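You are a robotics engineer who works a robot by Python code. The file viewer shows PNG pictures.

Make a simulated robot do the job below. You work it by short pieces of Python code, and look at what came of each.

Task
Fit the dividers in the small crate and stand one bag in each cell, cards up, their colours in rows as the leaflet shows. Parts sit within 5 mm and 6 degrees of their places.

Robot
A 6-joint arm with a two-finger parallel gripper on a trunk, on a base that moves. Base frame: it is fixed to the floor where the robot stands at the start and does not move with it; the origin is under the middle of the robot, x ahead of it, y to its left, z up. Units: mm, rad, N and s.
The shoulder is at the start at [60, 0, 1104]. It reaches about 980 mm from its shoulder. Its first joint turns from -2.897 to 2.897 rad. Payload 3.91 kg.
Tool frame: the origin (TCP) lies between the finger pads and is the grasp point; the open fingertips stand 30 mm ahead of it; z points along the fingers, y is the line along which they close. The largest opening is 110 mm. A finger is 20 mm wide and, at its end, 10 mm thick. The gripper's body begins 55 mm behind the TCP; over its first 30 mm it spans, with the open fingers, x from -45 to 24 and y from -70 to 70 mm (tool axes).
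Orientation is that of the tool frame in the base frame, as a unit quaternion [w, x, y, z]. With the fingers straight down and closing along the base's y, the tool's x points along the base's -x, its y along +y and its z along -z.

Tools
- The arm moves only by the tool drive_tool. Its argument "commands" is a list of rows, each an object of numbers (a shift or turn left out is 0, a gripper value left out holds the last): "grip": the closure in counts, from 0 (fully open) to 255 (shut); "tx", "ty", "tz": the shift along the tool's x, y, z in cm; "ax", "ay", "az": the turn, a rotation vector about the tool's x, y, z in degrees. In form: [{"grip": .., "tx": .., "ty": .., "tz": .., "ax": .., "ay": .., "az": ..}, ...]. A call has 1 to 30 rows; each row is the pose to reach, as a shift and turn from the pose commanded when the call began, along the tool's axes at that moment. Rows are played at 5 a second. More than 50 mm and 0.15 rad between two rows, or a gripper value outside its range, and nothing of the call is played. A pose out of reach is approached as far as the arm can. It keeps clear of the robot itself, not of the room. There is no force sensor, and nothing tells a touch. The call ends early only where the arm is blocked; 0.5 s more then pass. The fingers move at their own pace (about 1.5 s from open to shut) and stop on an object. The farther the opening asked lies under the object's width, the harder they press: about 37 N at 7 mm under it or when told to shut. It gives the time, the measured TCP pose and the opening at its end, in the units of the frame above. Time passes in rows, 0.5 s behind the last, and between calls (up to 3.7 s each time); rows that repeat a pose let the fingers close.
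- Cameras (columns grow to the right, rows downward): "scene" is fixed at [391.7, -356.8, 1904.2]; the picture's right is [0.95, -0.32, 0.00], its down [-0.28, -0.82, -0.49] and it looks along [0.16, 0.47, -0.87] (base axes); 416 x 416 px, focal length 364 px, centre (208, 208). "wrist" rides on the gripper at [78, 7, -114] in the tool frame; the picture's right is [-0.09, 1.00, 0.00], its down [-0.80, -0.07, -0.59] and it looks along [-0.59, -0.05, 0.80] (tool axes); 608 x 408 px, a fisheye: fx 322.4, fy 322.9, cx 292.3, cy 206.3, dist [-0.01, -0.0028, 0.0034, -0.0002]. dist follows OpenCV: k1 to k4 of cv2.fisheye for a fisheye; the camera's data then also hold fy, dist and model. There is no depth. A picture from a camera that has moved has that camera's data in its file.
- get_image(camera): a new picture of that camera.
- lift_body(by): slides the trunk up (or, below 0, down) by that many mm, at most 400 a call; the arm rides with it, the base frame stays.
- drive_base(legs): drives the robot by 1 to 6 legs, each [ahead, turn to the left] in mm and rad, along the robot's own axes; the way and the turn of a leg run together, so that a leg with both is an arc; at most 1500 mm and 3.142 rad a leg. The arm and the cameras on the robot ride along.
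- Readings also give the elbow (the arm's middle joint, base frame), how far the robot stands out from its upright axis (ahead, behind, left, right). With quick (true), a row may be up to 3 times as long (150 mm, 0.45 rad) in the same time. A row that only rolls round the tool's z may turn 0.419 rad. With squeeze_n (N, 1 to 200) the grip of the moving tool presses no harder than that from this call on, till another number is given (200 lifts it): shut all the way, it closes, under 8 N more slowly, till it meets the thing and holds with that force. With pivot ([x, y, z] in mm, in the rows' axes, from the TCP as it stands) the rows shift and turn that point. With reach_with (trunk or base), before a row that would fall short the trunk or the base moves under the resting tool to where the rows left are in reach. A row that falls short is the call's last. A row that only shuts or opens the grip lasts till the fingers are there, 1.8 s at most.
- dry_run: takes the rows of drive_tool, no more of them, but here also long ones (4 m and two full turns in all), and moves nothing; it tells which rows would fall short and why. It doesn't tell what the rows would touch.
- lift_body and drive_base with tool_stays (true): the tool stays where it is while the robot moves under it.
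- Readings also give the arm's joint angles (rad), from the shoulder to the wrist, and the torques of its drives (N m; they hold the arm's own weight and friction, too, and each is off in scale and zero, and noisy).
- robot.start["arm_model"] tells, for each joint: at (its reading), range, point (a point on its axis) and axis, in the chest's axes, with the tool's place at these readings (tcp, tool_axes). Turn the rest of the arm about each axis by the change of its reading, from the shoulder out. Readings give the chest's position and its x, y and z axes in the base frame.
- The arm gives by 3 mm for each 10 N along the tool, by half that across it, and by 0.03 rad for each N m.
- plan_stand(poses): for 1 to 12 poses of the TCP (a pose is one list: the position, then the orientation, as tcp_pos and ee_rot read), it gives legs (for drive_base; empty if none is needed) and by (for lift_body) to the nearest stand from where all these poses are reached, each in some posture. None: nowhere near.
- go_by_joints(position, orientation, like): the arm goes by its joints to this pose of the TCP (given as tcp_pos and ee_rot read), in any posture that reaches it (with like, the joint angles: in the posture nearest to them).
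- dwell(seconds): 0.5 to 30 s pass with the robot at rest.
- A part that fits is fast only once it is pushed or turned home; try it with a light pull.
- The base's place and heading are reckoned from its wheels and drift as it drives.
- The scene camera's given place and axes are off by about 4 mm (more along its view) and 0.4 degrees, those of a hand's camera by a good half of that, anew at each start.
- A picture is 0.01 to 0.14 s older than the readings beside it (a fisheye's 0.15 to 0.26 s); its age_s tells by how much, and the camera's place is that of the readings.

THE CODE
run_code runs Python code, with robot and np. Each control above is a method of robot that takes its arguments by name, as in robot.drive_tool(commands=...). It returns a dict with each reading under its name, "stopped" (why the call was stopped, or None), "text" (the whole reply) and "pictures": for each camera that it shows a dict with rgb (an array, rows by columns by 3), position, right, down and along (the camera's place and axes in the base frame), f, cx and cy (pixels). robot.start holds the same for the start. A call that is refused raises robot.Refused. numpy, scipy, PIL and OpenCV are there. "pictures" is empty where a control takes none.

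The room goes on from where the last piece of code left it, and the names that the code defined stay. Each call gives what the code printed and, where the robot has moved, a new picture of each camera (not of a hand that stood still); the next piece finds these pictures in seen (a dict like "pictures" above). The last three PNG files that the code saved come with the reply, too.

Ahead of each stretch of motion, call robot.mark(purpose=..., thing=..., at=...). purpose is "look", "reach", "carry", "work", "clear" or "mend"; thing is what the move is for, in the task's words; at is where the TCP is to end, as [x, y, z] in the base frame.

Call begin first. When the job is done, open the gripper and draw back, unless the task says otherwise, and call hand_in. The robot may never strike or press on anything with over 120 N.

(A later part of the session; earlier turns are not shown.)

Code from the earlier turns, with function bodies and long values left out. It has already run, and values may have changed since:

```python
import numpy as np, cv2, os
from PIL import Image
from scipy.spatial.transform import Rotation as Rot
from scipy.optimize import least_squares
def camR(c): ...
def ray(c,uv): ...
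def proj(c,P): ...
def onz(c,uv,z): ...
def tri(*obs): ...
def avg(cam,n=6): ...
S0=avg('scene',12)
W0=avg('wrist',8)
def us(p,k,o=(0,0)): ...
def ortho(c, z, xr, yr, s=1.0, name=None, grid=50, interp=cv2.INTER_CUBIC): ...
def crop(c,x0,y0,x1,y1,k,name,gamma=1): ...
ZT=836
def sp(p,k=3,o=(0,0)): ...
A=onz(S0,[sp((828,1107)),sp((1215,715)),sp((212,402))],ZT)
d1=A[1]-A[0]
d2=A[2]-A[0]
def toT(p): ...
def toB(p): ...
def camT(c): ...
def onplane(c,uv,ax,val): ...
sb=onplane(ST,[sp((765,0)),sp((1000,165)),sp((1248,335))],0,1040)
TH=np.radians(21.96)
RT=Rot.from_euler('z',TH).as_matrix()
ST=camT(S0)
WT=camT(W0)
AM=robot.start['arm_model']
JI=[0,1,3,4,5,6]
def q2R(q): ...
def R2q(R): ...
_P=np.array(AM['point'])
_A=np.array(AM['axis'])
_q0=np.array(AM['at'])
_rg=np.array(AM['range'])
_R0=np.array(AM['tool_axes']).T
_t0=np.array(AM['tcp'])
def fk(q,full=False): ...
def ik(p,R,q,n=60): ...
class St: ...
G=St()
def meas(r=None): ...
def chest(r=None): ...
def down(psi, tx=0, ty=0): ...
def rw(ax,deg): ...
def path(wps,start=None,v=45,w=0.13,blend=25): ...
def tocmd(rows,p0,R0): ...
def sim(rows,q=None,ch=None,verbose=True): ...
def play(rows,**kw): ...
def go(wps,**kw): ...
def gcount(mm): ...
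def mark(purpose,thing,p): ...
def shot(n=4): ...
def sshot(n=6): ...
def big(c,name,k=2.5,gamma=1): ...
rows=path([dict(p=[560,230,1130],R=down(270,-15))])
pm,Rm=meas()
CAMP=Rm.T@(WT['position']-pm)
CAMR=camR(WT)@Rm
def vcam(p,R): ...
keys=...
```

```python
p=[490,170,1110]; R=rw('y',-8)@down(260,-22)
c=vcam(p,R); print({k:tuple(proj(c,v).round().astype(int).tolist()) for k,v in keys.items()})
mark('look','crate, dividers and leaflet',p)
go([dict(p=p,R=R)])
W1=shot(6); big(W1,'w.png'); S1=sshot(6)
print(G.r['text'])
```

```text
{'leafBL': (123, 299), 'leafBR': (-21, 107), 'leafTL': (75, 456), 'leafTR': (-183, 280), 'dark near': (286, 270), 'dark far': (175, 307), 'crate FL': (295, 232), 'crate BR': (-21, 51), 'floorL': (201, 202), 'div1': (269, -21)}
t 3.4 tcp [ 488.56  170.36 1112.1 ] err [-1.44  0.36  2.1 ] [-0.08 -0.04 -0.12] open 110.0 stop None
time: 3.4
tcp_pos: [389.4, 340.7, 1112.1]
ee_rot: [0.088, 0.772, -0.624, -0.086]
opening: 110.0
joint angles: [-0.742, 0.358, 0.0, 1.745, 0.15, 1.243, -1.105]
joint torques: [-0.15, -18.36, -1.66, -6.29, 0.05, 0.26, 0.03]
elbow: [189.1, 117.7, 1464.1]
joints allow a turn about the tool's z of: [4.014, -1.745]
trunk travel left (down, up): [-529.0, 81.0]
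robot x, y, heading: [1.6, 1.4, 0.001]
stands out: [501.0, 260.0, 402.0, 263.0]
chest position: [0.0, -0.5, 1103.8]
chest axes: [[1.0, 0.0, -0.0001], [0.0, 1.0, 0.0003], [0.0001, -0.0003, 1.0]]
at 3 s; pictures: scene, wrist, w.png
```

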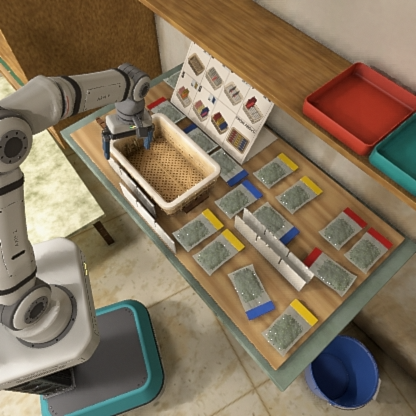

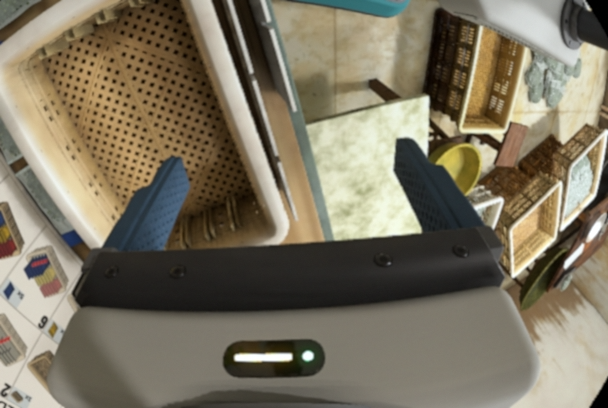

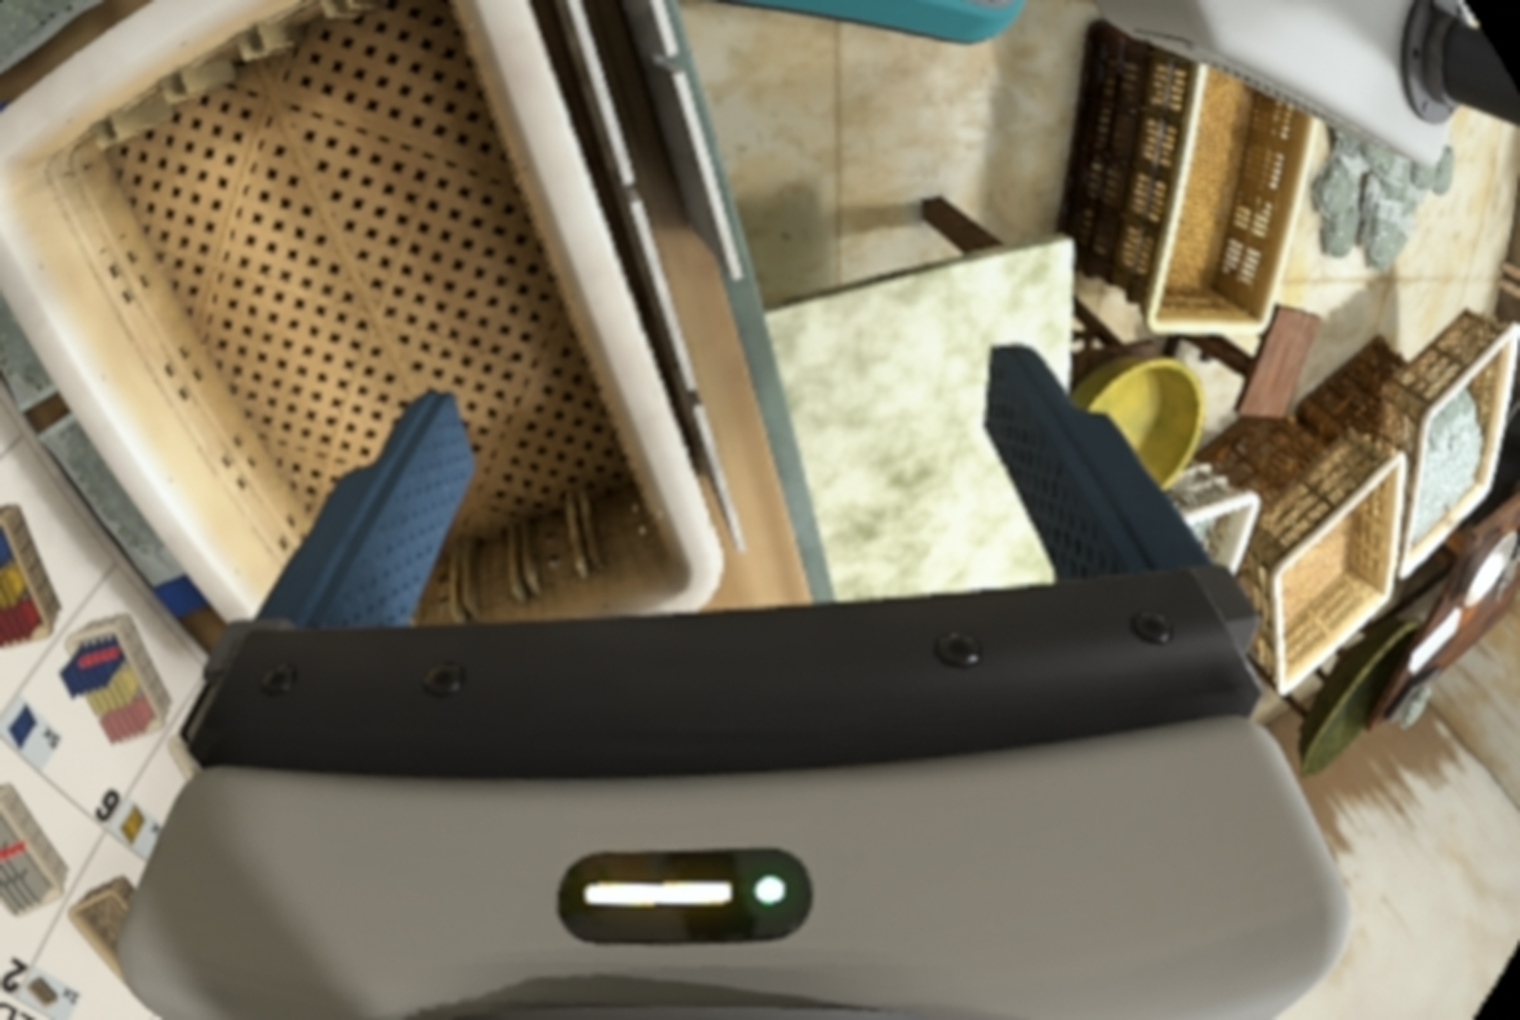

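```python
def down(psi,ty=0,tx=0):
    s,c=np.sin(np.radians(psi)),np.cos(np.radians(psi))
    R=np.array([[c,s,0],[s,-c,0],[0,0,-1.]]).T
    return R@Rot.from_euler('y',ty,degrees=True).as_matrix()@Rot.from_euler('x',tx,degrees=True).as_matrix()
print(W1['position'])
crop(W1,0,0,170,110,8,'c1.png',0.8)
crop(W1,160,160,310,260,9,'c2.png',0.6)
crop(S1,85,85,235,260,7,'c3.png',0.8)
```

```text
[ 494.92   86.93 1222.4 ]
at 3 s; pictures: c1.png, c2.png, c3.png
```

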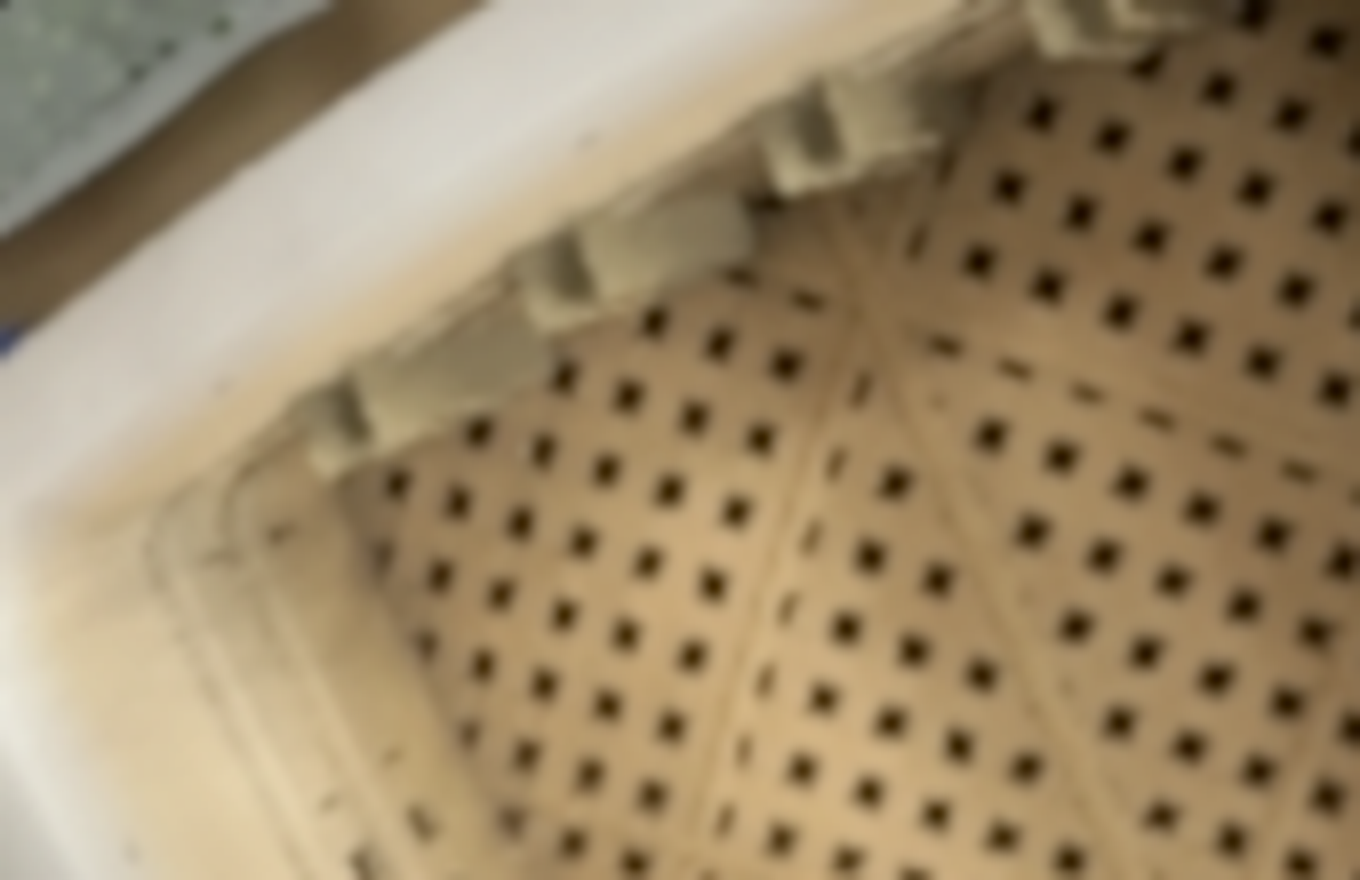

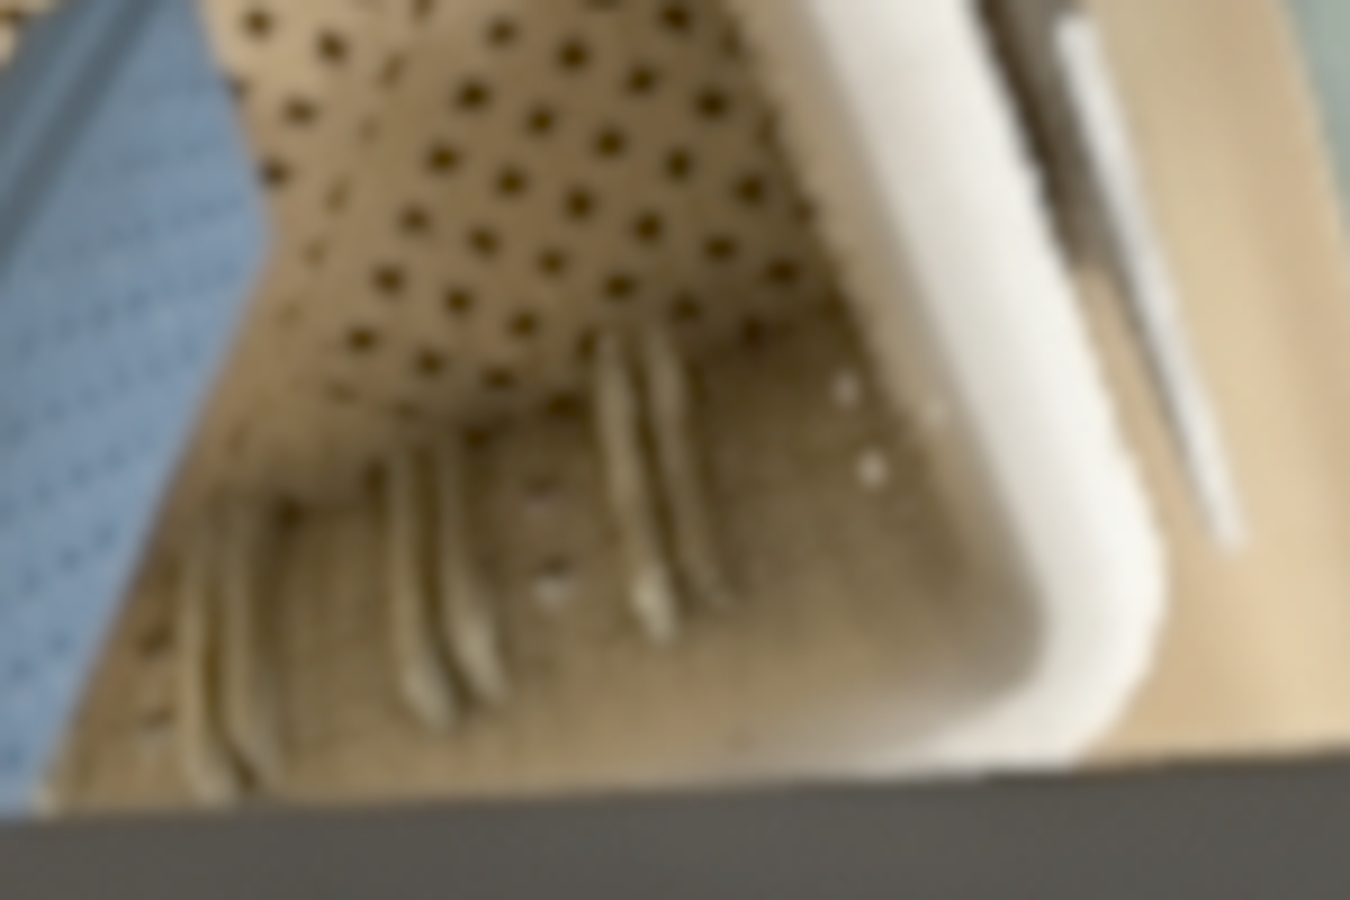

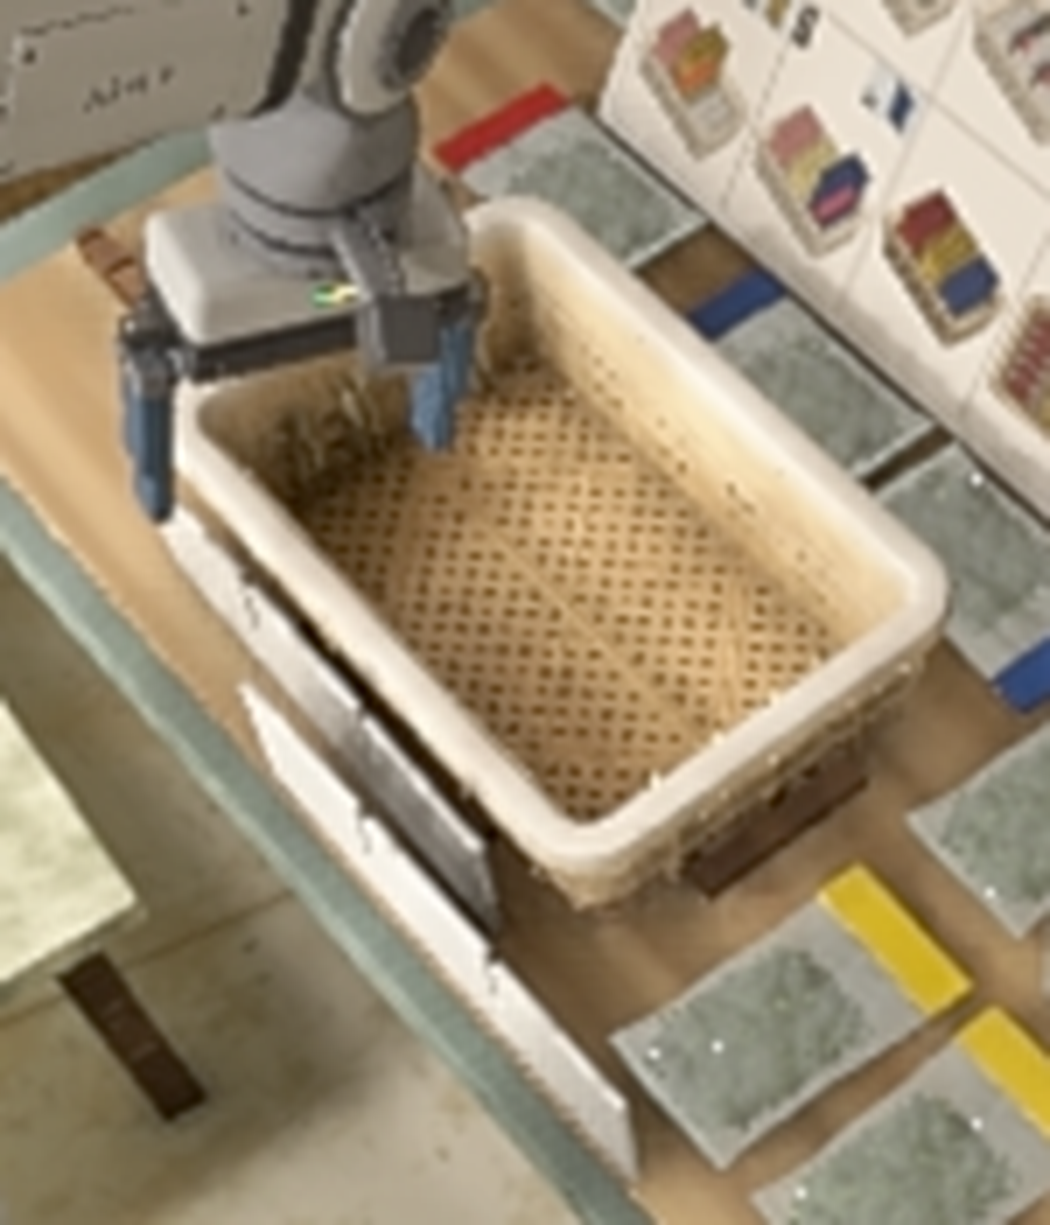

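```python
w=lambda p:us(p,2.5); s3=lambda p:us(p,7,(85,85)); s2=lambda p:us(p,9,(90,135))
for k,o in {'d1 end':[(W1,w((737,280))),(ST,s3((245,685)))],'d1 slot':[(W1,w((671,63))),(ST,s3((362,816)))],
 'd2 end':[(W1,w((741,550))),(ST,s2((137,143)))],'d2 slot':[(W1,w((694,398))),(ST,s2((275,305)))],'d2 slot2':[(W1,w((631,193))),(ST,s2((422,470)))],
 'green corner':[(W1,w((1073,238))),(ST,(52,205))],
 'floor X':[(W1,us((870,310),8)),(ST,s3((735,715)))]}.items(): print(k,tri(*o))
def mont(ims,name):
    h=max(i.shape[0] for i in ims)
    Image.fromarray(np.hstack([np.pad(i,((0,h-i.shape[0]),(0,4),(0,0))) for i in ims])).save(name)
for z,nm in ((842,'o1.png'),(946,'o2.png')):
    mont([ortho(W1,z,(420,740),(-20,370),2.2,grid=20*1),ortho(ST,z,(420,740),(-20,370),2.2,grid=20)],nm)
```

```text
d1 end (array([444.62, 227.22, 890.54]), array([1.18, 1.18]))
d1 slot (array([445.15, 126.09, 896.02]), array([1.04, 1.04]))
d2 end (array([480.73, 372.  , 894.63]), array([2.16, 2.16]))
d2 slot (array([479.49, 280.06, 883.92]), array([2.25, 2.25]))
d2 slot2 (array([476.96, 173.26, 893.76]), array([0.17, 0.17]))
green corner (array([236.56, 291.05, 866.23]), array([18.37, 18.37]))
floor X (array([613.95,  74.5 , 864.2 ]), array([7., 7.]))
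at 3 s; pictures: o1.png, o2.png
```

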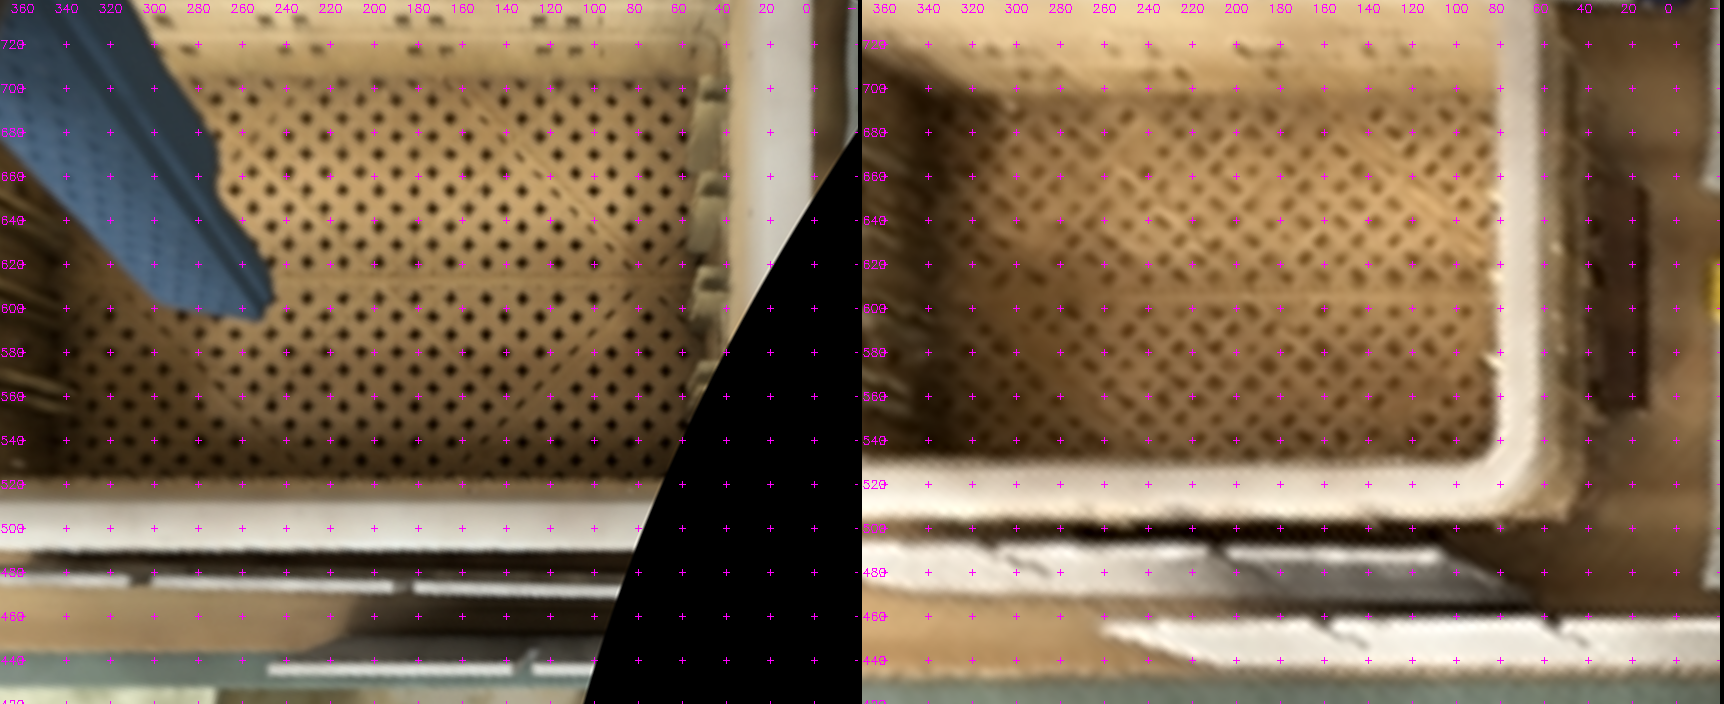

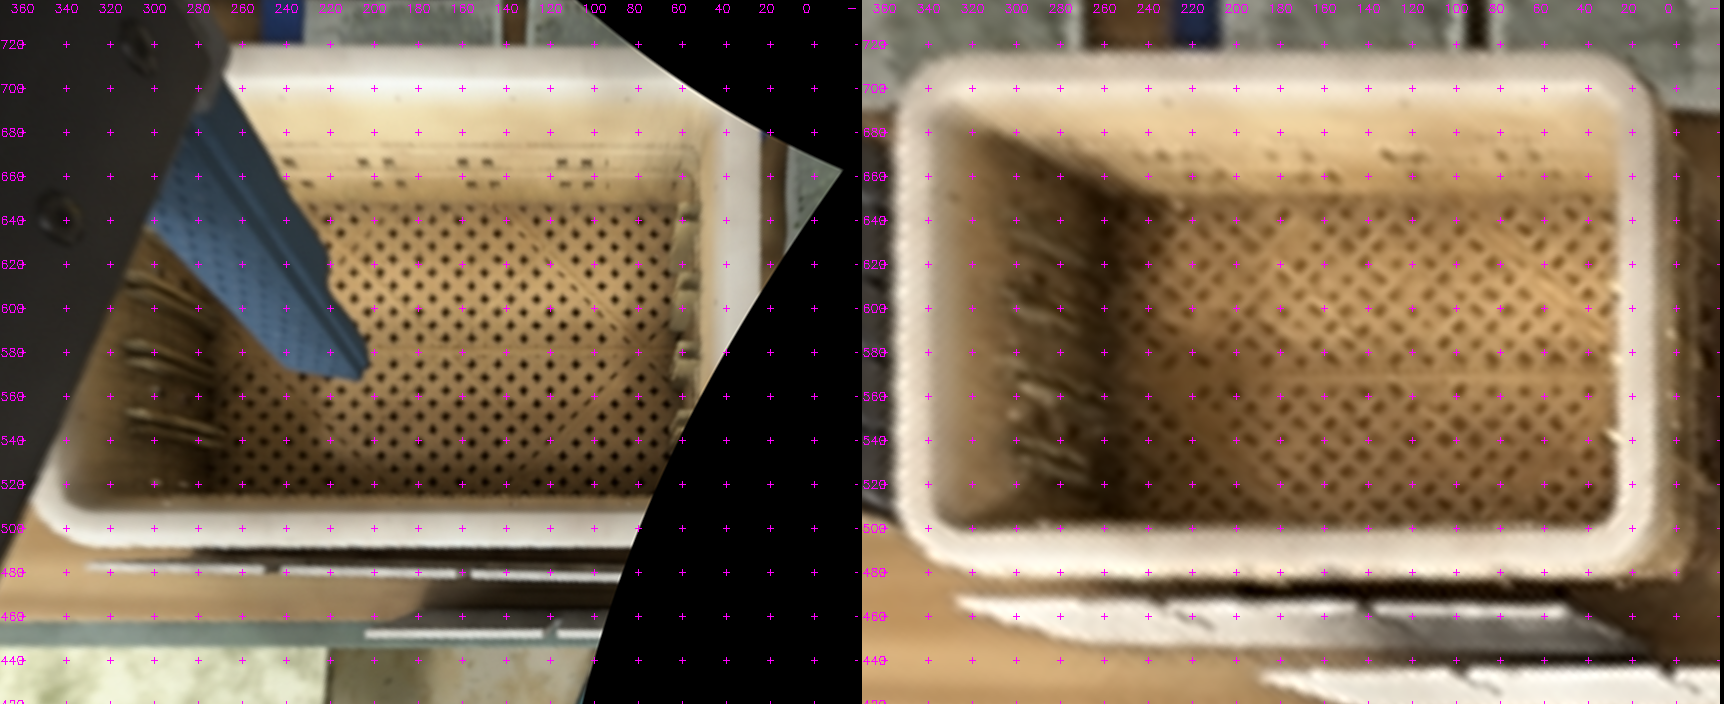

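```python
p=[444,77,1010]
mark('reach','long divider 1',p)
go([dict(p=p,R=down(270),g=gcount(22),n=6)])
W2=shot(6); big(W2,'w.png'); print(W2['position'])
mont([ortho(W1,895,(400,740),(-80,380),1.8,grid=20*1),ortho(W2,895,(400,740),(-80,380),1.8,grid=20)],'o1.png')
```

```text
t 5.1 tcp [ 441.02   78.68 1010.6 ] err [-2.98  1.68  0.6 ] [ 0.16 -0.03 -0.04] open 22.4 stop None
[ 435.99   -0.37 1126.8 ]
at 5 s; pictures: scene, wrist, w.png, o1.png
```

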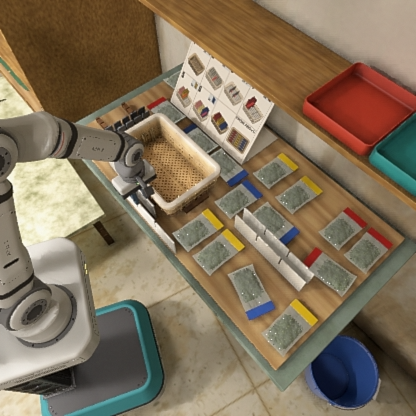

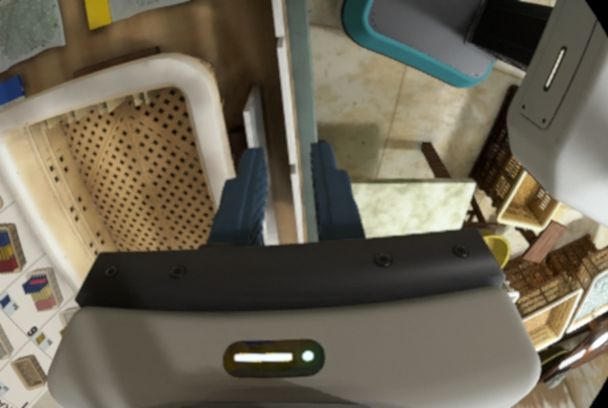

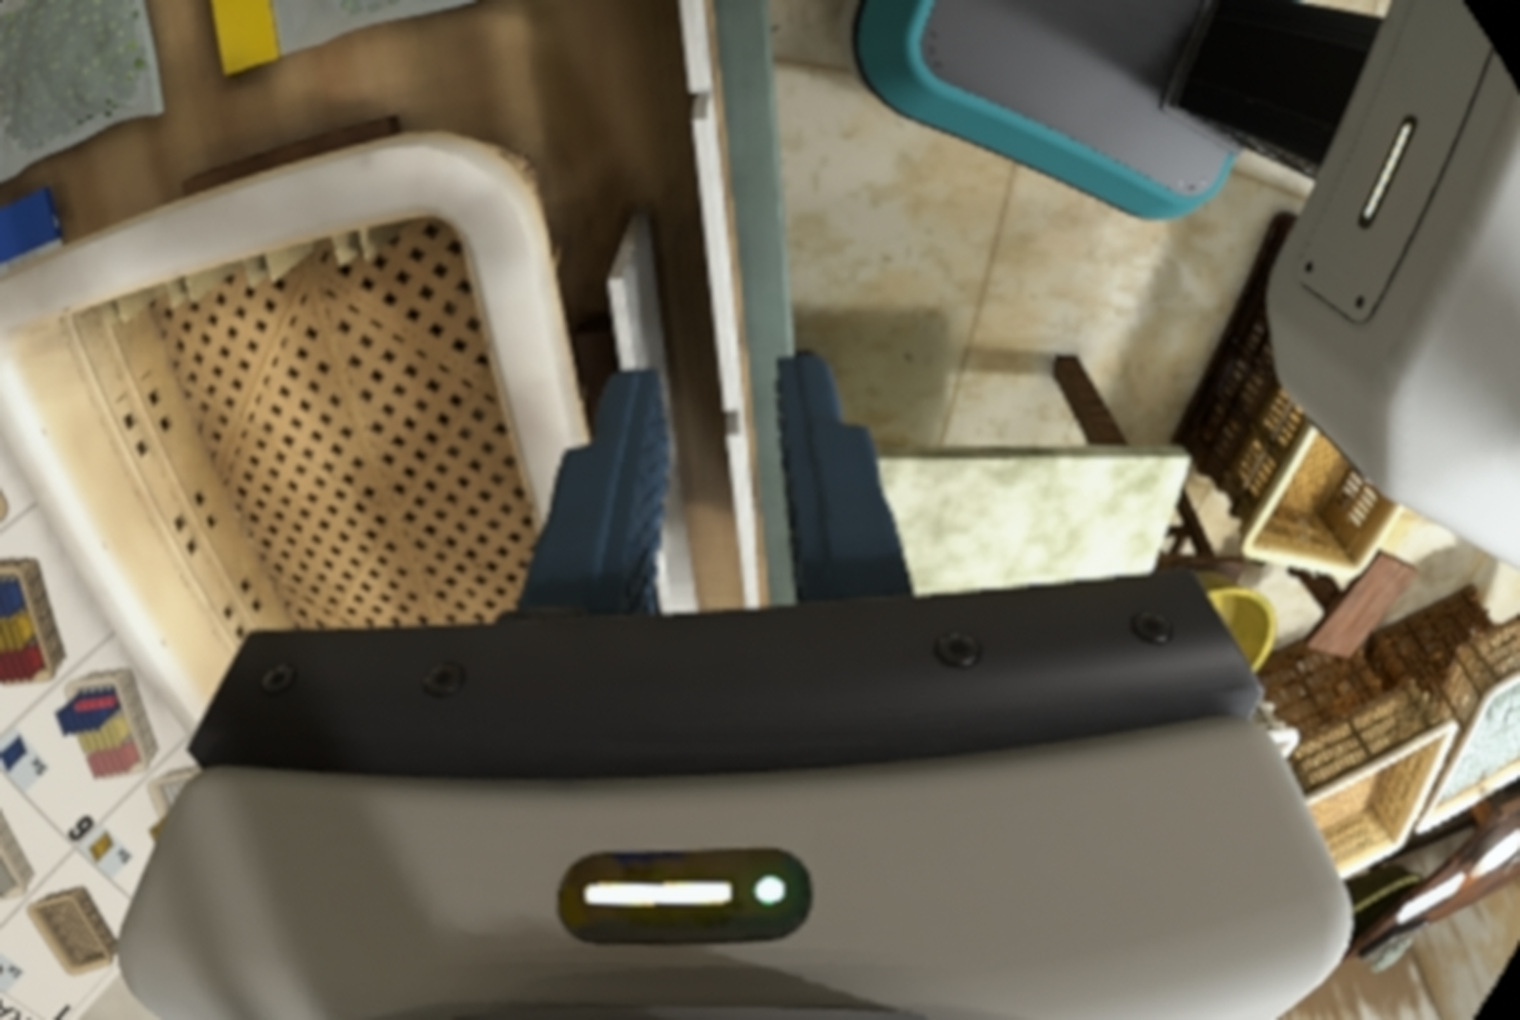

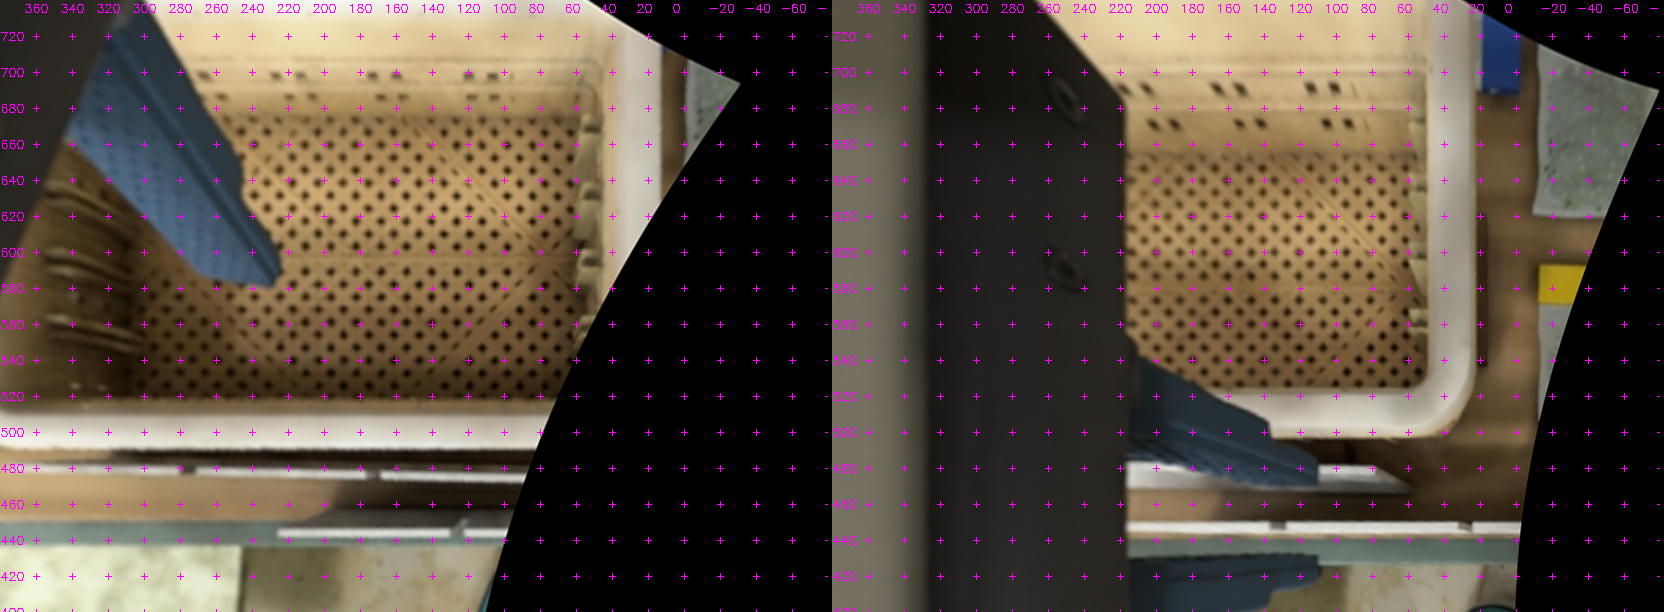

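```python
r=robot.get_image(camera='wrist'); print(r['text'])
c=camT(r['pictures']['wrist']); print(c['position'],W2['position'])
TC=dict(WT); TC['position']=CAMP; TC['right'],TC['down'],TC['along']=CAMR
crop(W2,215,125,365,225,9,'c1.png',0.6)
crop(W2,15,75,175,145,9,'c2.png',0.9)
for pt in [(10,-11.2,30),(10,11.2,30),(10,-21.2,30),(10,21.2,30),(-10,-11.2,30),(10,-55,30),(10,55,30),(-10,-55,30),(-10,55,30)]: print(pt,proj(TC,pt),proj(TC,pt)*2.5+.75)
for z in (826,834,842):
    a=ortho(W1,z,(520,710),(50,250),3,grid=0); b=ortho(W2,z,(520,710),(50,250),3,grid=0)
    ga=cv2.cvtColor(a,7).astype(np.float32); gb=cv2.cvtColor(b,7).astype(np.float32)
    print(z,np.array(cv2.phaseCorrelate(ga,gb,cv2.createHanningWindow(ga.shape[::-1],cv2.CV_32F))[0])/3)
    if z==834: mont([a,b],'o1.png')
```

```text
taken
[ 435.99   -0.37 1126.8 ] [ 435.99   -0.37 1126.8 ]
(10, -11.2, 30) [267.64 144.88] [669.84 362.96]
(10, 11.2, 30) [312.88 141.29] [782.95 353.98]
(10, -21.2, 30) [247.83 146.73] [620.32 367.57]
(10, 21.2, 30) [333.1  139.96] [833.49 350.66]
(-10, -11.2, 30) [272.46 179.05] [681.89 448.39]
(10, -55, 30) [184.87 153.7 ] [462.92 385.01]
(10, 55, 30) [398.98 136.84] [998.19 342.85]
(-10, -55, 30) [194.   185.78] [485.74 465.2 ]
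(-10, 55, 30) [396.1  170.86] [991.   427.91]
826 [-4.45 -5.39]
834 [-2.32 -3.04]
842 [ 0.08 -0.64]
at 5 s; pictures: c1.png, c2.png, o1.png
```

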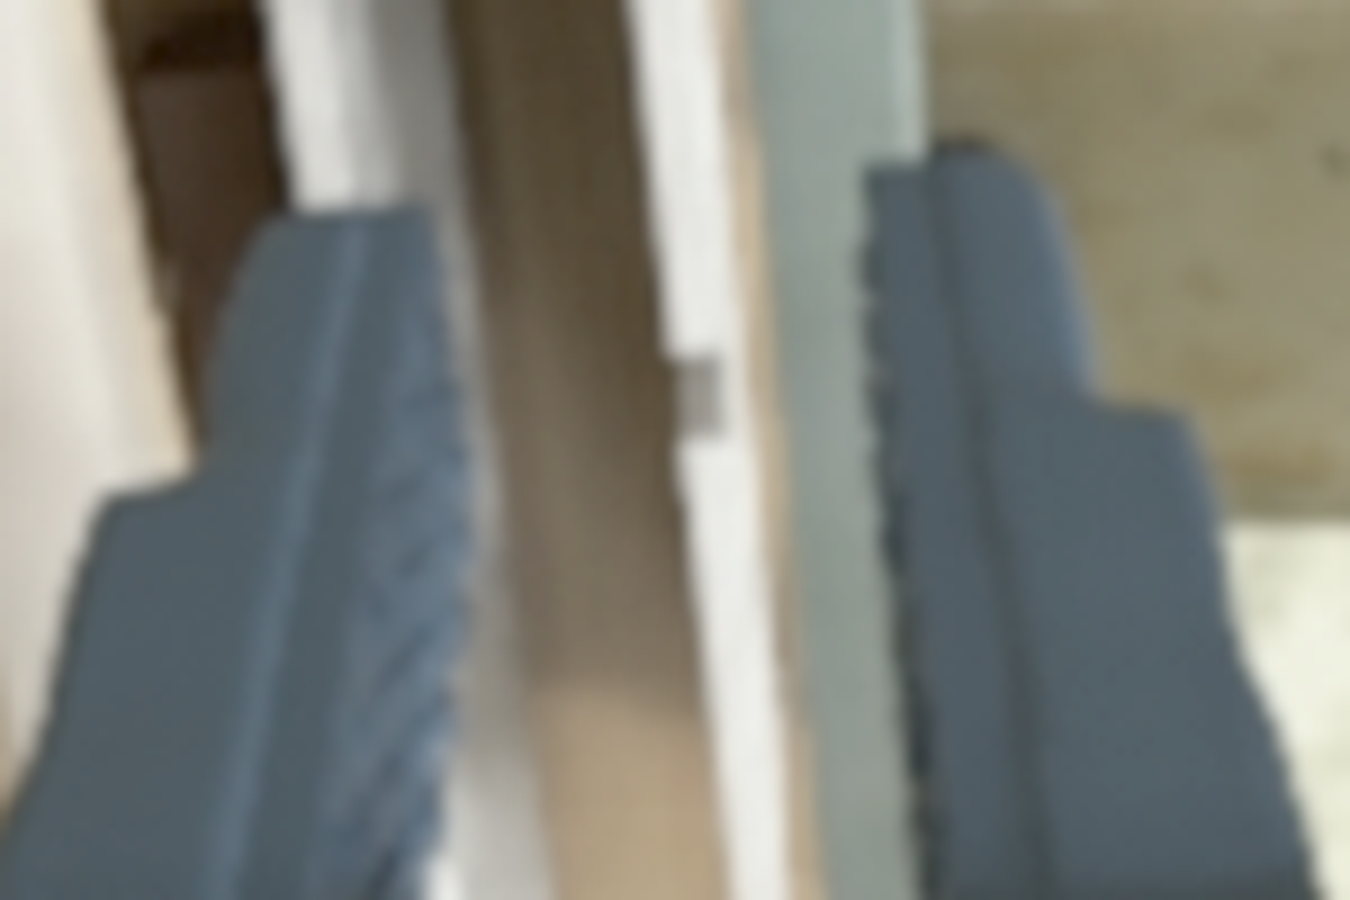

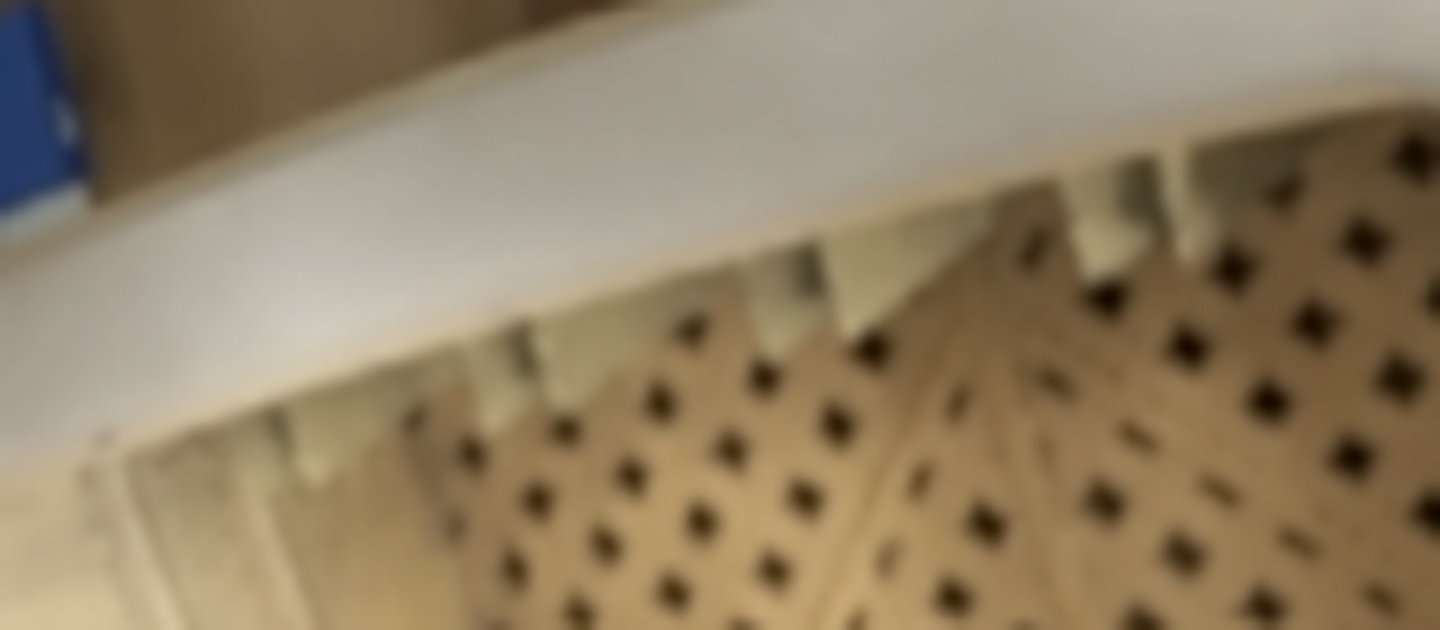

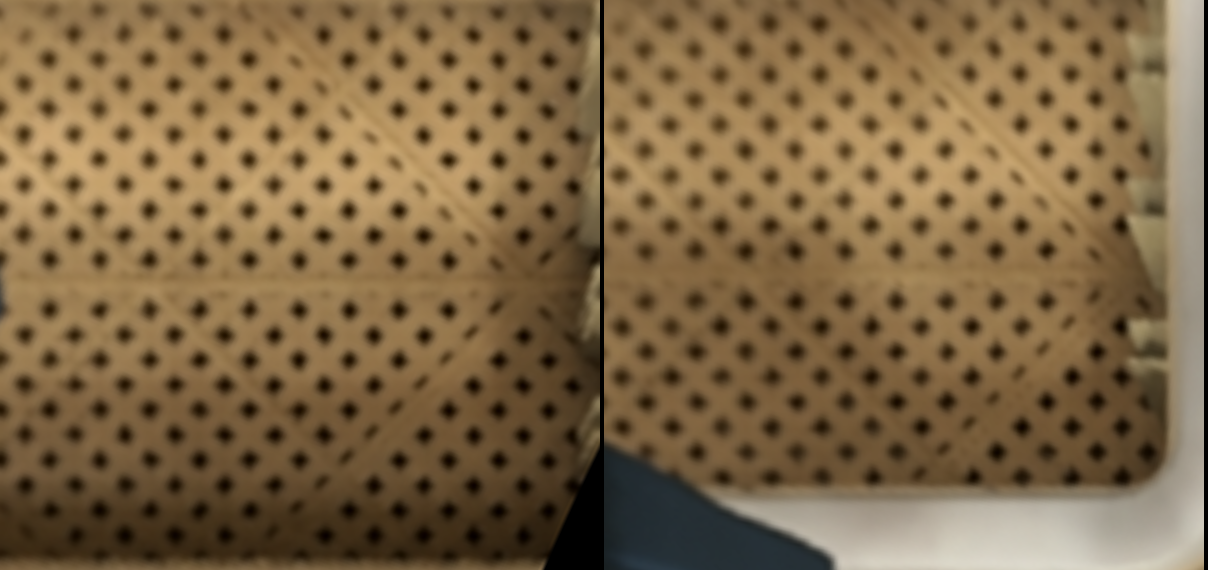

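```python
from scipy import ndimage as ndi
from scipy.spatial import cKDTree
def toolpose(c):
    R=(camR(c).T@CAMR); return c['position']-R@CAMP,R
print(toolpose(W1)[0],toolpose(W2)[0])
CAL=np.zeros(6)
def cal(c,x=None,d=None):
    x=CAL if x is None else x
    c=dict(c); M=camR(c)
    c['position']=c['position']+M.T@x[:3]
    M=Rot.from_rotvec(np.radians(x[3:6])).as_matrix().T@M
    if d is not None:
        c['position']=c['position']+d[:3]; M=M@Rot.from_rotvec(np.radians(d[3:])).as_matrix().T
    c['right'],c['down'],c['along']=M; return c
def holes(c,z=842.5,xr=(527,700),yr=(62,335),s=3):
    im=ortho(c,z,xr,yr,s,grid=0).astype(np.float32); g=np.log(im[...,0]+8)
    d=ndi.gaussian_filter(g,4*s)-ndi.gaussian_filter(g,1.0*s)
    bg=ndi.gaussian_filter(im,(3*s,3*s,0))
    mx=(d==ndi.maximum_filter(d,7*s))&(d>0.25)&(bg[...,0]>1.45*bg[...,2])&(bg[...,0]>50)
    out=[]
    for i,j in zip(*np.nonzero(mx)):
        k=4*s
        if i<k or j<k or i>=d.shape[0]-k or j>=d.shape[1]-k: continue
        w_=np.clip(d[i-k:i+k+1,j-k:j+k+1]-0.4*d[i,j],0,None)
        if w_[0].any() or w_[-1].any() or w_[:,0].any() or w_[:,-1].any(): continue
        ci,cj=ndi.center_of_mass(w_); out.append((xr[1]-(i-k+ci)/s,yr[1]-(j-k+cj)/s,z))
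    out=np.array(out); return out,proj(c,out)
H1,U1=holes(W1);H2,U2=holes(W2); print(len(H1),len(H2))
d,i=cKDTree(H1).query(H2); m=d<3; print(m.sum(),(H1[i[m]]-H2[m]).mean(0),(H1[i[m]]-H2[m]).std(0))
FT=[((10,-11.5,30),(262.9,147.3)),((10,11.5,30),(310.8,143.2)),((10,-55.3,30),w((453,393))),((10,55.3,30),w((990,347)))]
def res(x):
    c1=cal(W1,x[:6],x[7:13]);c2=cal(W2,x[:6],x[13:19]);t=cal(TC,x[:6])
    r=[((onz(c1,U1[i[m]],x[6])-onz(c2,U2[m],x[6]))[:,:2]/0.6).ravel()]
    r+=[(proj(t,p)-np.array(u))/np.array([.5,1.5]) for p,u in FT]
    r+=[x[:3]/[2,2,3],x[3:6]/.22,x[7:10]/.5,x[10:13]/.08,x[13:16]/.5,x[16:19]/.08]
    return np.concatenate(r)
o=least_squares(res,np.r_[np.zeros(6),842.5,np.zeros(12)]); print(o.x,np.sqrt(np.mean(o.fun**2)),np.sqrt(np.diag(np.linalg.inv(o.jac.T@o.jac)))[:7])
CAL=o.x[:6]; c1=cal(W1,d=o.x[7:13]); c2=cal(W2,d=o.x[13:19]); ZF=o.x[6]
for a,b in [((1050,55),(1095,280)),((1135,22),(1190,260)),((785,195),(775,360)),((868,165),(850,340)),((545,330),(490,430)),((612,298),(555,410)),((328,475),(250,495)),((385,450),(315,480))]:
    print(tri((c1,us(a,8)),(c2,us(b,9,(15,75)))))
print('slot d1',tri((c1,w((671,63))),(c2,us((700,395),9,(215,125)))))
print('left ribs foot',onz(c1,[us(p,9,(160,160)) for p in [(610,335),(660,322),(402,455),(447,440),(200,520),(240,510)]],ZF))
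HH=onz(c1,U1,ZF); 
import matplotlib; matplotlib.use('Agg'); import matplotlib.pyplot as plt
plt.figure(figsize=(12,8)); plt.plot(-HH[:,1],HH[:,0],'.'); h2=onz(c2,U2,ZF); plt.plot(-h2[:,1],h2[:,0],'x'); plt.axis('equal'); plt.grid(); plt.savefig('p.png')
```

```text
[ 488.4   169.7  1111.56] [ 443.36   77.6  1012.59]
240 190
184 [-0.34  0.75  0.  ] [0.29 0.34 0.  ]
[  1.48  -1.4   -0.25  -0.14   0.11   0.03 840.84   0.39  -0.06  -0.26  -0.06  -0.05   0.09  -0.39   0.06   0.26   0.11   0.05  -0.07] 0.33404497881270734 [0.45 0.5  0.54 0.12 0.16 0.16 2.25]
(array([561.1 ,  57.63, 901.78]), array([0.12, 0.12]))
(array([550.8 ,  58.03, 901.91]), array([0.52, 0.52]))
(array([597.37,  58.04, 901.61]), array([0.27, 0.27]))
(array([587.34,  58.78, 901.6 ]), array([1.06, 1.06]))
(array([632.52,  57.2 , 903.47]), array([0.11, 0.11]))
(array([623.37,  57.66, 902.86]), array([0.81, 0.81]))
(array([669.56,  57.02, 902.58]), array([0.52, 0.52]))
(array([661.97,  58.35, 899.77]), array([0.6, 0.6]))
slot d1 (array([445.66, 123.8 , 909.22]), array([0.8, 0.8]))
left ribs foot [[558.77 336.75 840.84]
 [550.62 337.78 840.84]
 [598.21 344.11 840.84]
 [590.37 344.5  840.84]
 [633.89 341.82 840.84]
 [626.98 342.82 840.84]]
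Traceback (most recent call last):
  File "code12", line 45, in <module>
    import matplotlib; matplotlib.use('Agg'); import matplotlib.pyplot as plt
    ^^^^^^^^^^^^^^^^^
ModuleNotFoundError: No module named 'matplotlib'
at 5 s; pictures: none, as the robot has not moved
```

```python
HH=np.r_[onz(c1,U1,ZF),onz(c2,U2,ZF)]
def latres(x,H=HH):
    q=(H[:,:2]-x[:2])@rw('z',x[2])[:2,:2]; g=q/x[3]; return ((g-np.round(g))*x[3]).ravel()
best=min((least_squares(latres,[a0,b0,0,8.35],loss='soft_l1',f_scale=.5) for a0 in (609,612,615) for b0 in (196,199,202)),key=lambda o:o.cost); print(best.x,np.median(np.abs(best.fun)))
im=ortho(c1,ZF,(500,720),(30,370),4,grid=10); Image.fromarray(im).save('o1.png')
mont([ortho(c1,907,(420,520),(60,390),4,grid=10)],'o2.png')
a=ortho(c2,907,(420,520),(-10,230),4,grid=10); b=ortho(c1,907,(420,520),(60,390),4,grid=10)
Image.fromarray(np.vstack([b,np.pad(a,((0,0),(0,b.shape[1]-a.shape[1]),(0,0)))])).save('o2.png')
c0=cal(WT)
print('yellow card corner',tri((c0,w((1352,338))),(c2,w((277,60)))),tri((c0,w((1352,368))),(c2,w((226,74)))))
print('blue bag corner',tri((c0,w((1358,407))),(c2,w((163,114)))))
print('d2 right end bottom',onz(c2,[w((640,212))],837),'top',onz(c2,[w((615,278))],907))
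print('d1 right end',onz(c0,[w((1243,133))],837),onz(c0,[w((1335,168))],907))
print('d1 left end top',onz(c1,[w((737,280))],907),'d2',onz(c1,[w((741,550))],907))
```

```text
[611.19 198.3    0.03   8.17] 0.1695474849571732
yellow card corner (array([601.21, -13.84, 840.1 ]), array([0.57, 0.57])) (array([624.61, -15.55, 841.12]), array([0.83, 0.83]))
blue bag corner (array([660.82,  -9.75, 840.5 ]), array([0.92, 0.92]))
d2 right end bottom [[473.75  73.45 837.  ]] top [[474.03  74.19 907.  ]]
d1 right end [[440.36 -76.53 837.  ]] [[445.55 -64.25 907.  ]]
d1 left end top [[444.68 220.78 907.  ]] d2 [[479.38 363.66 907.  ]]
at 5 s; pictures: o1.png, o2.png
```

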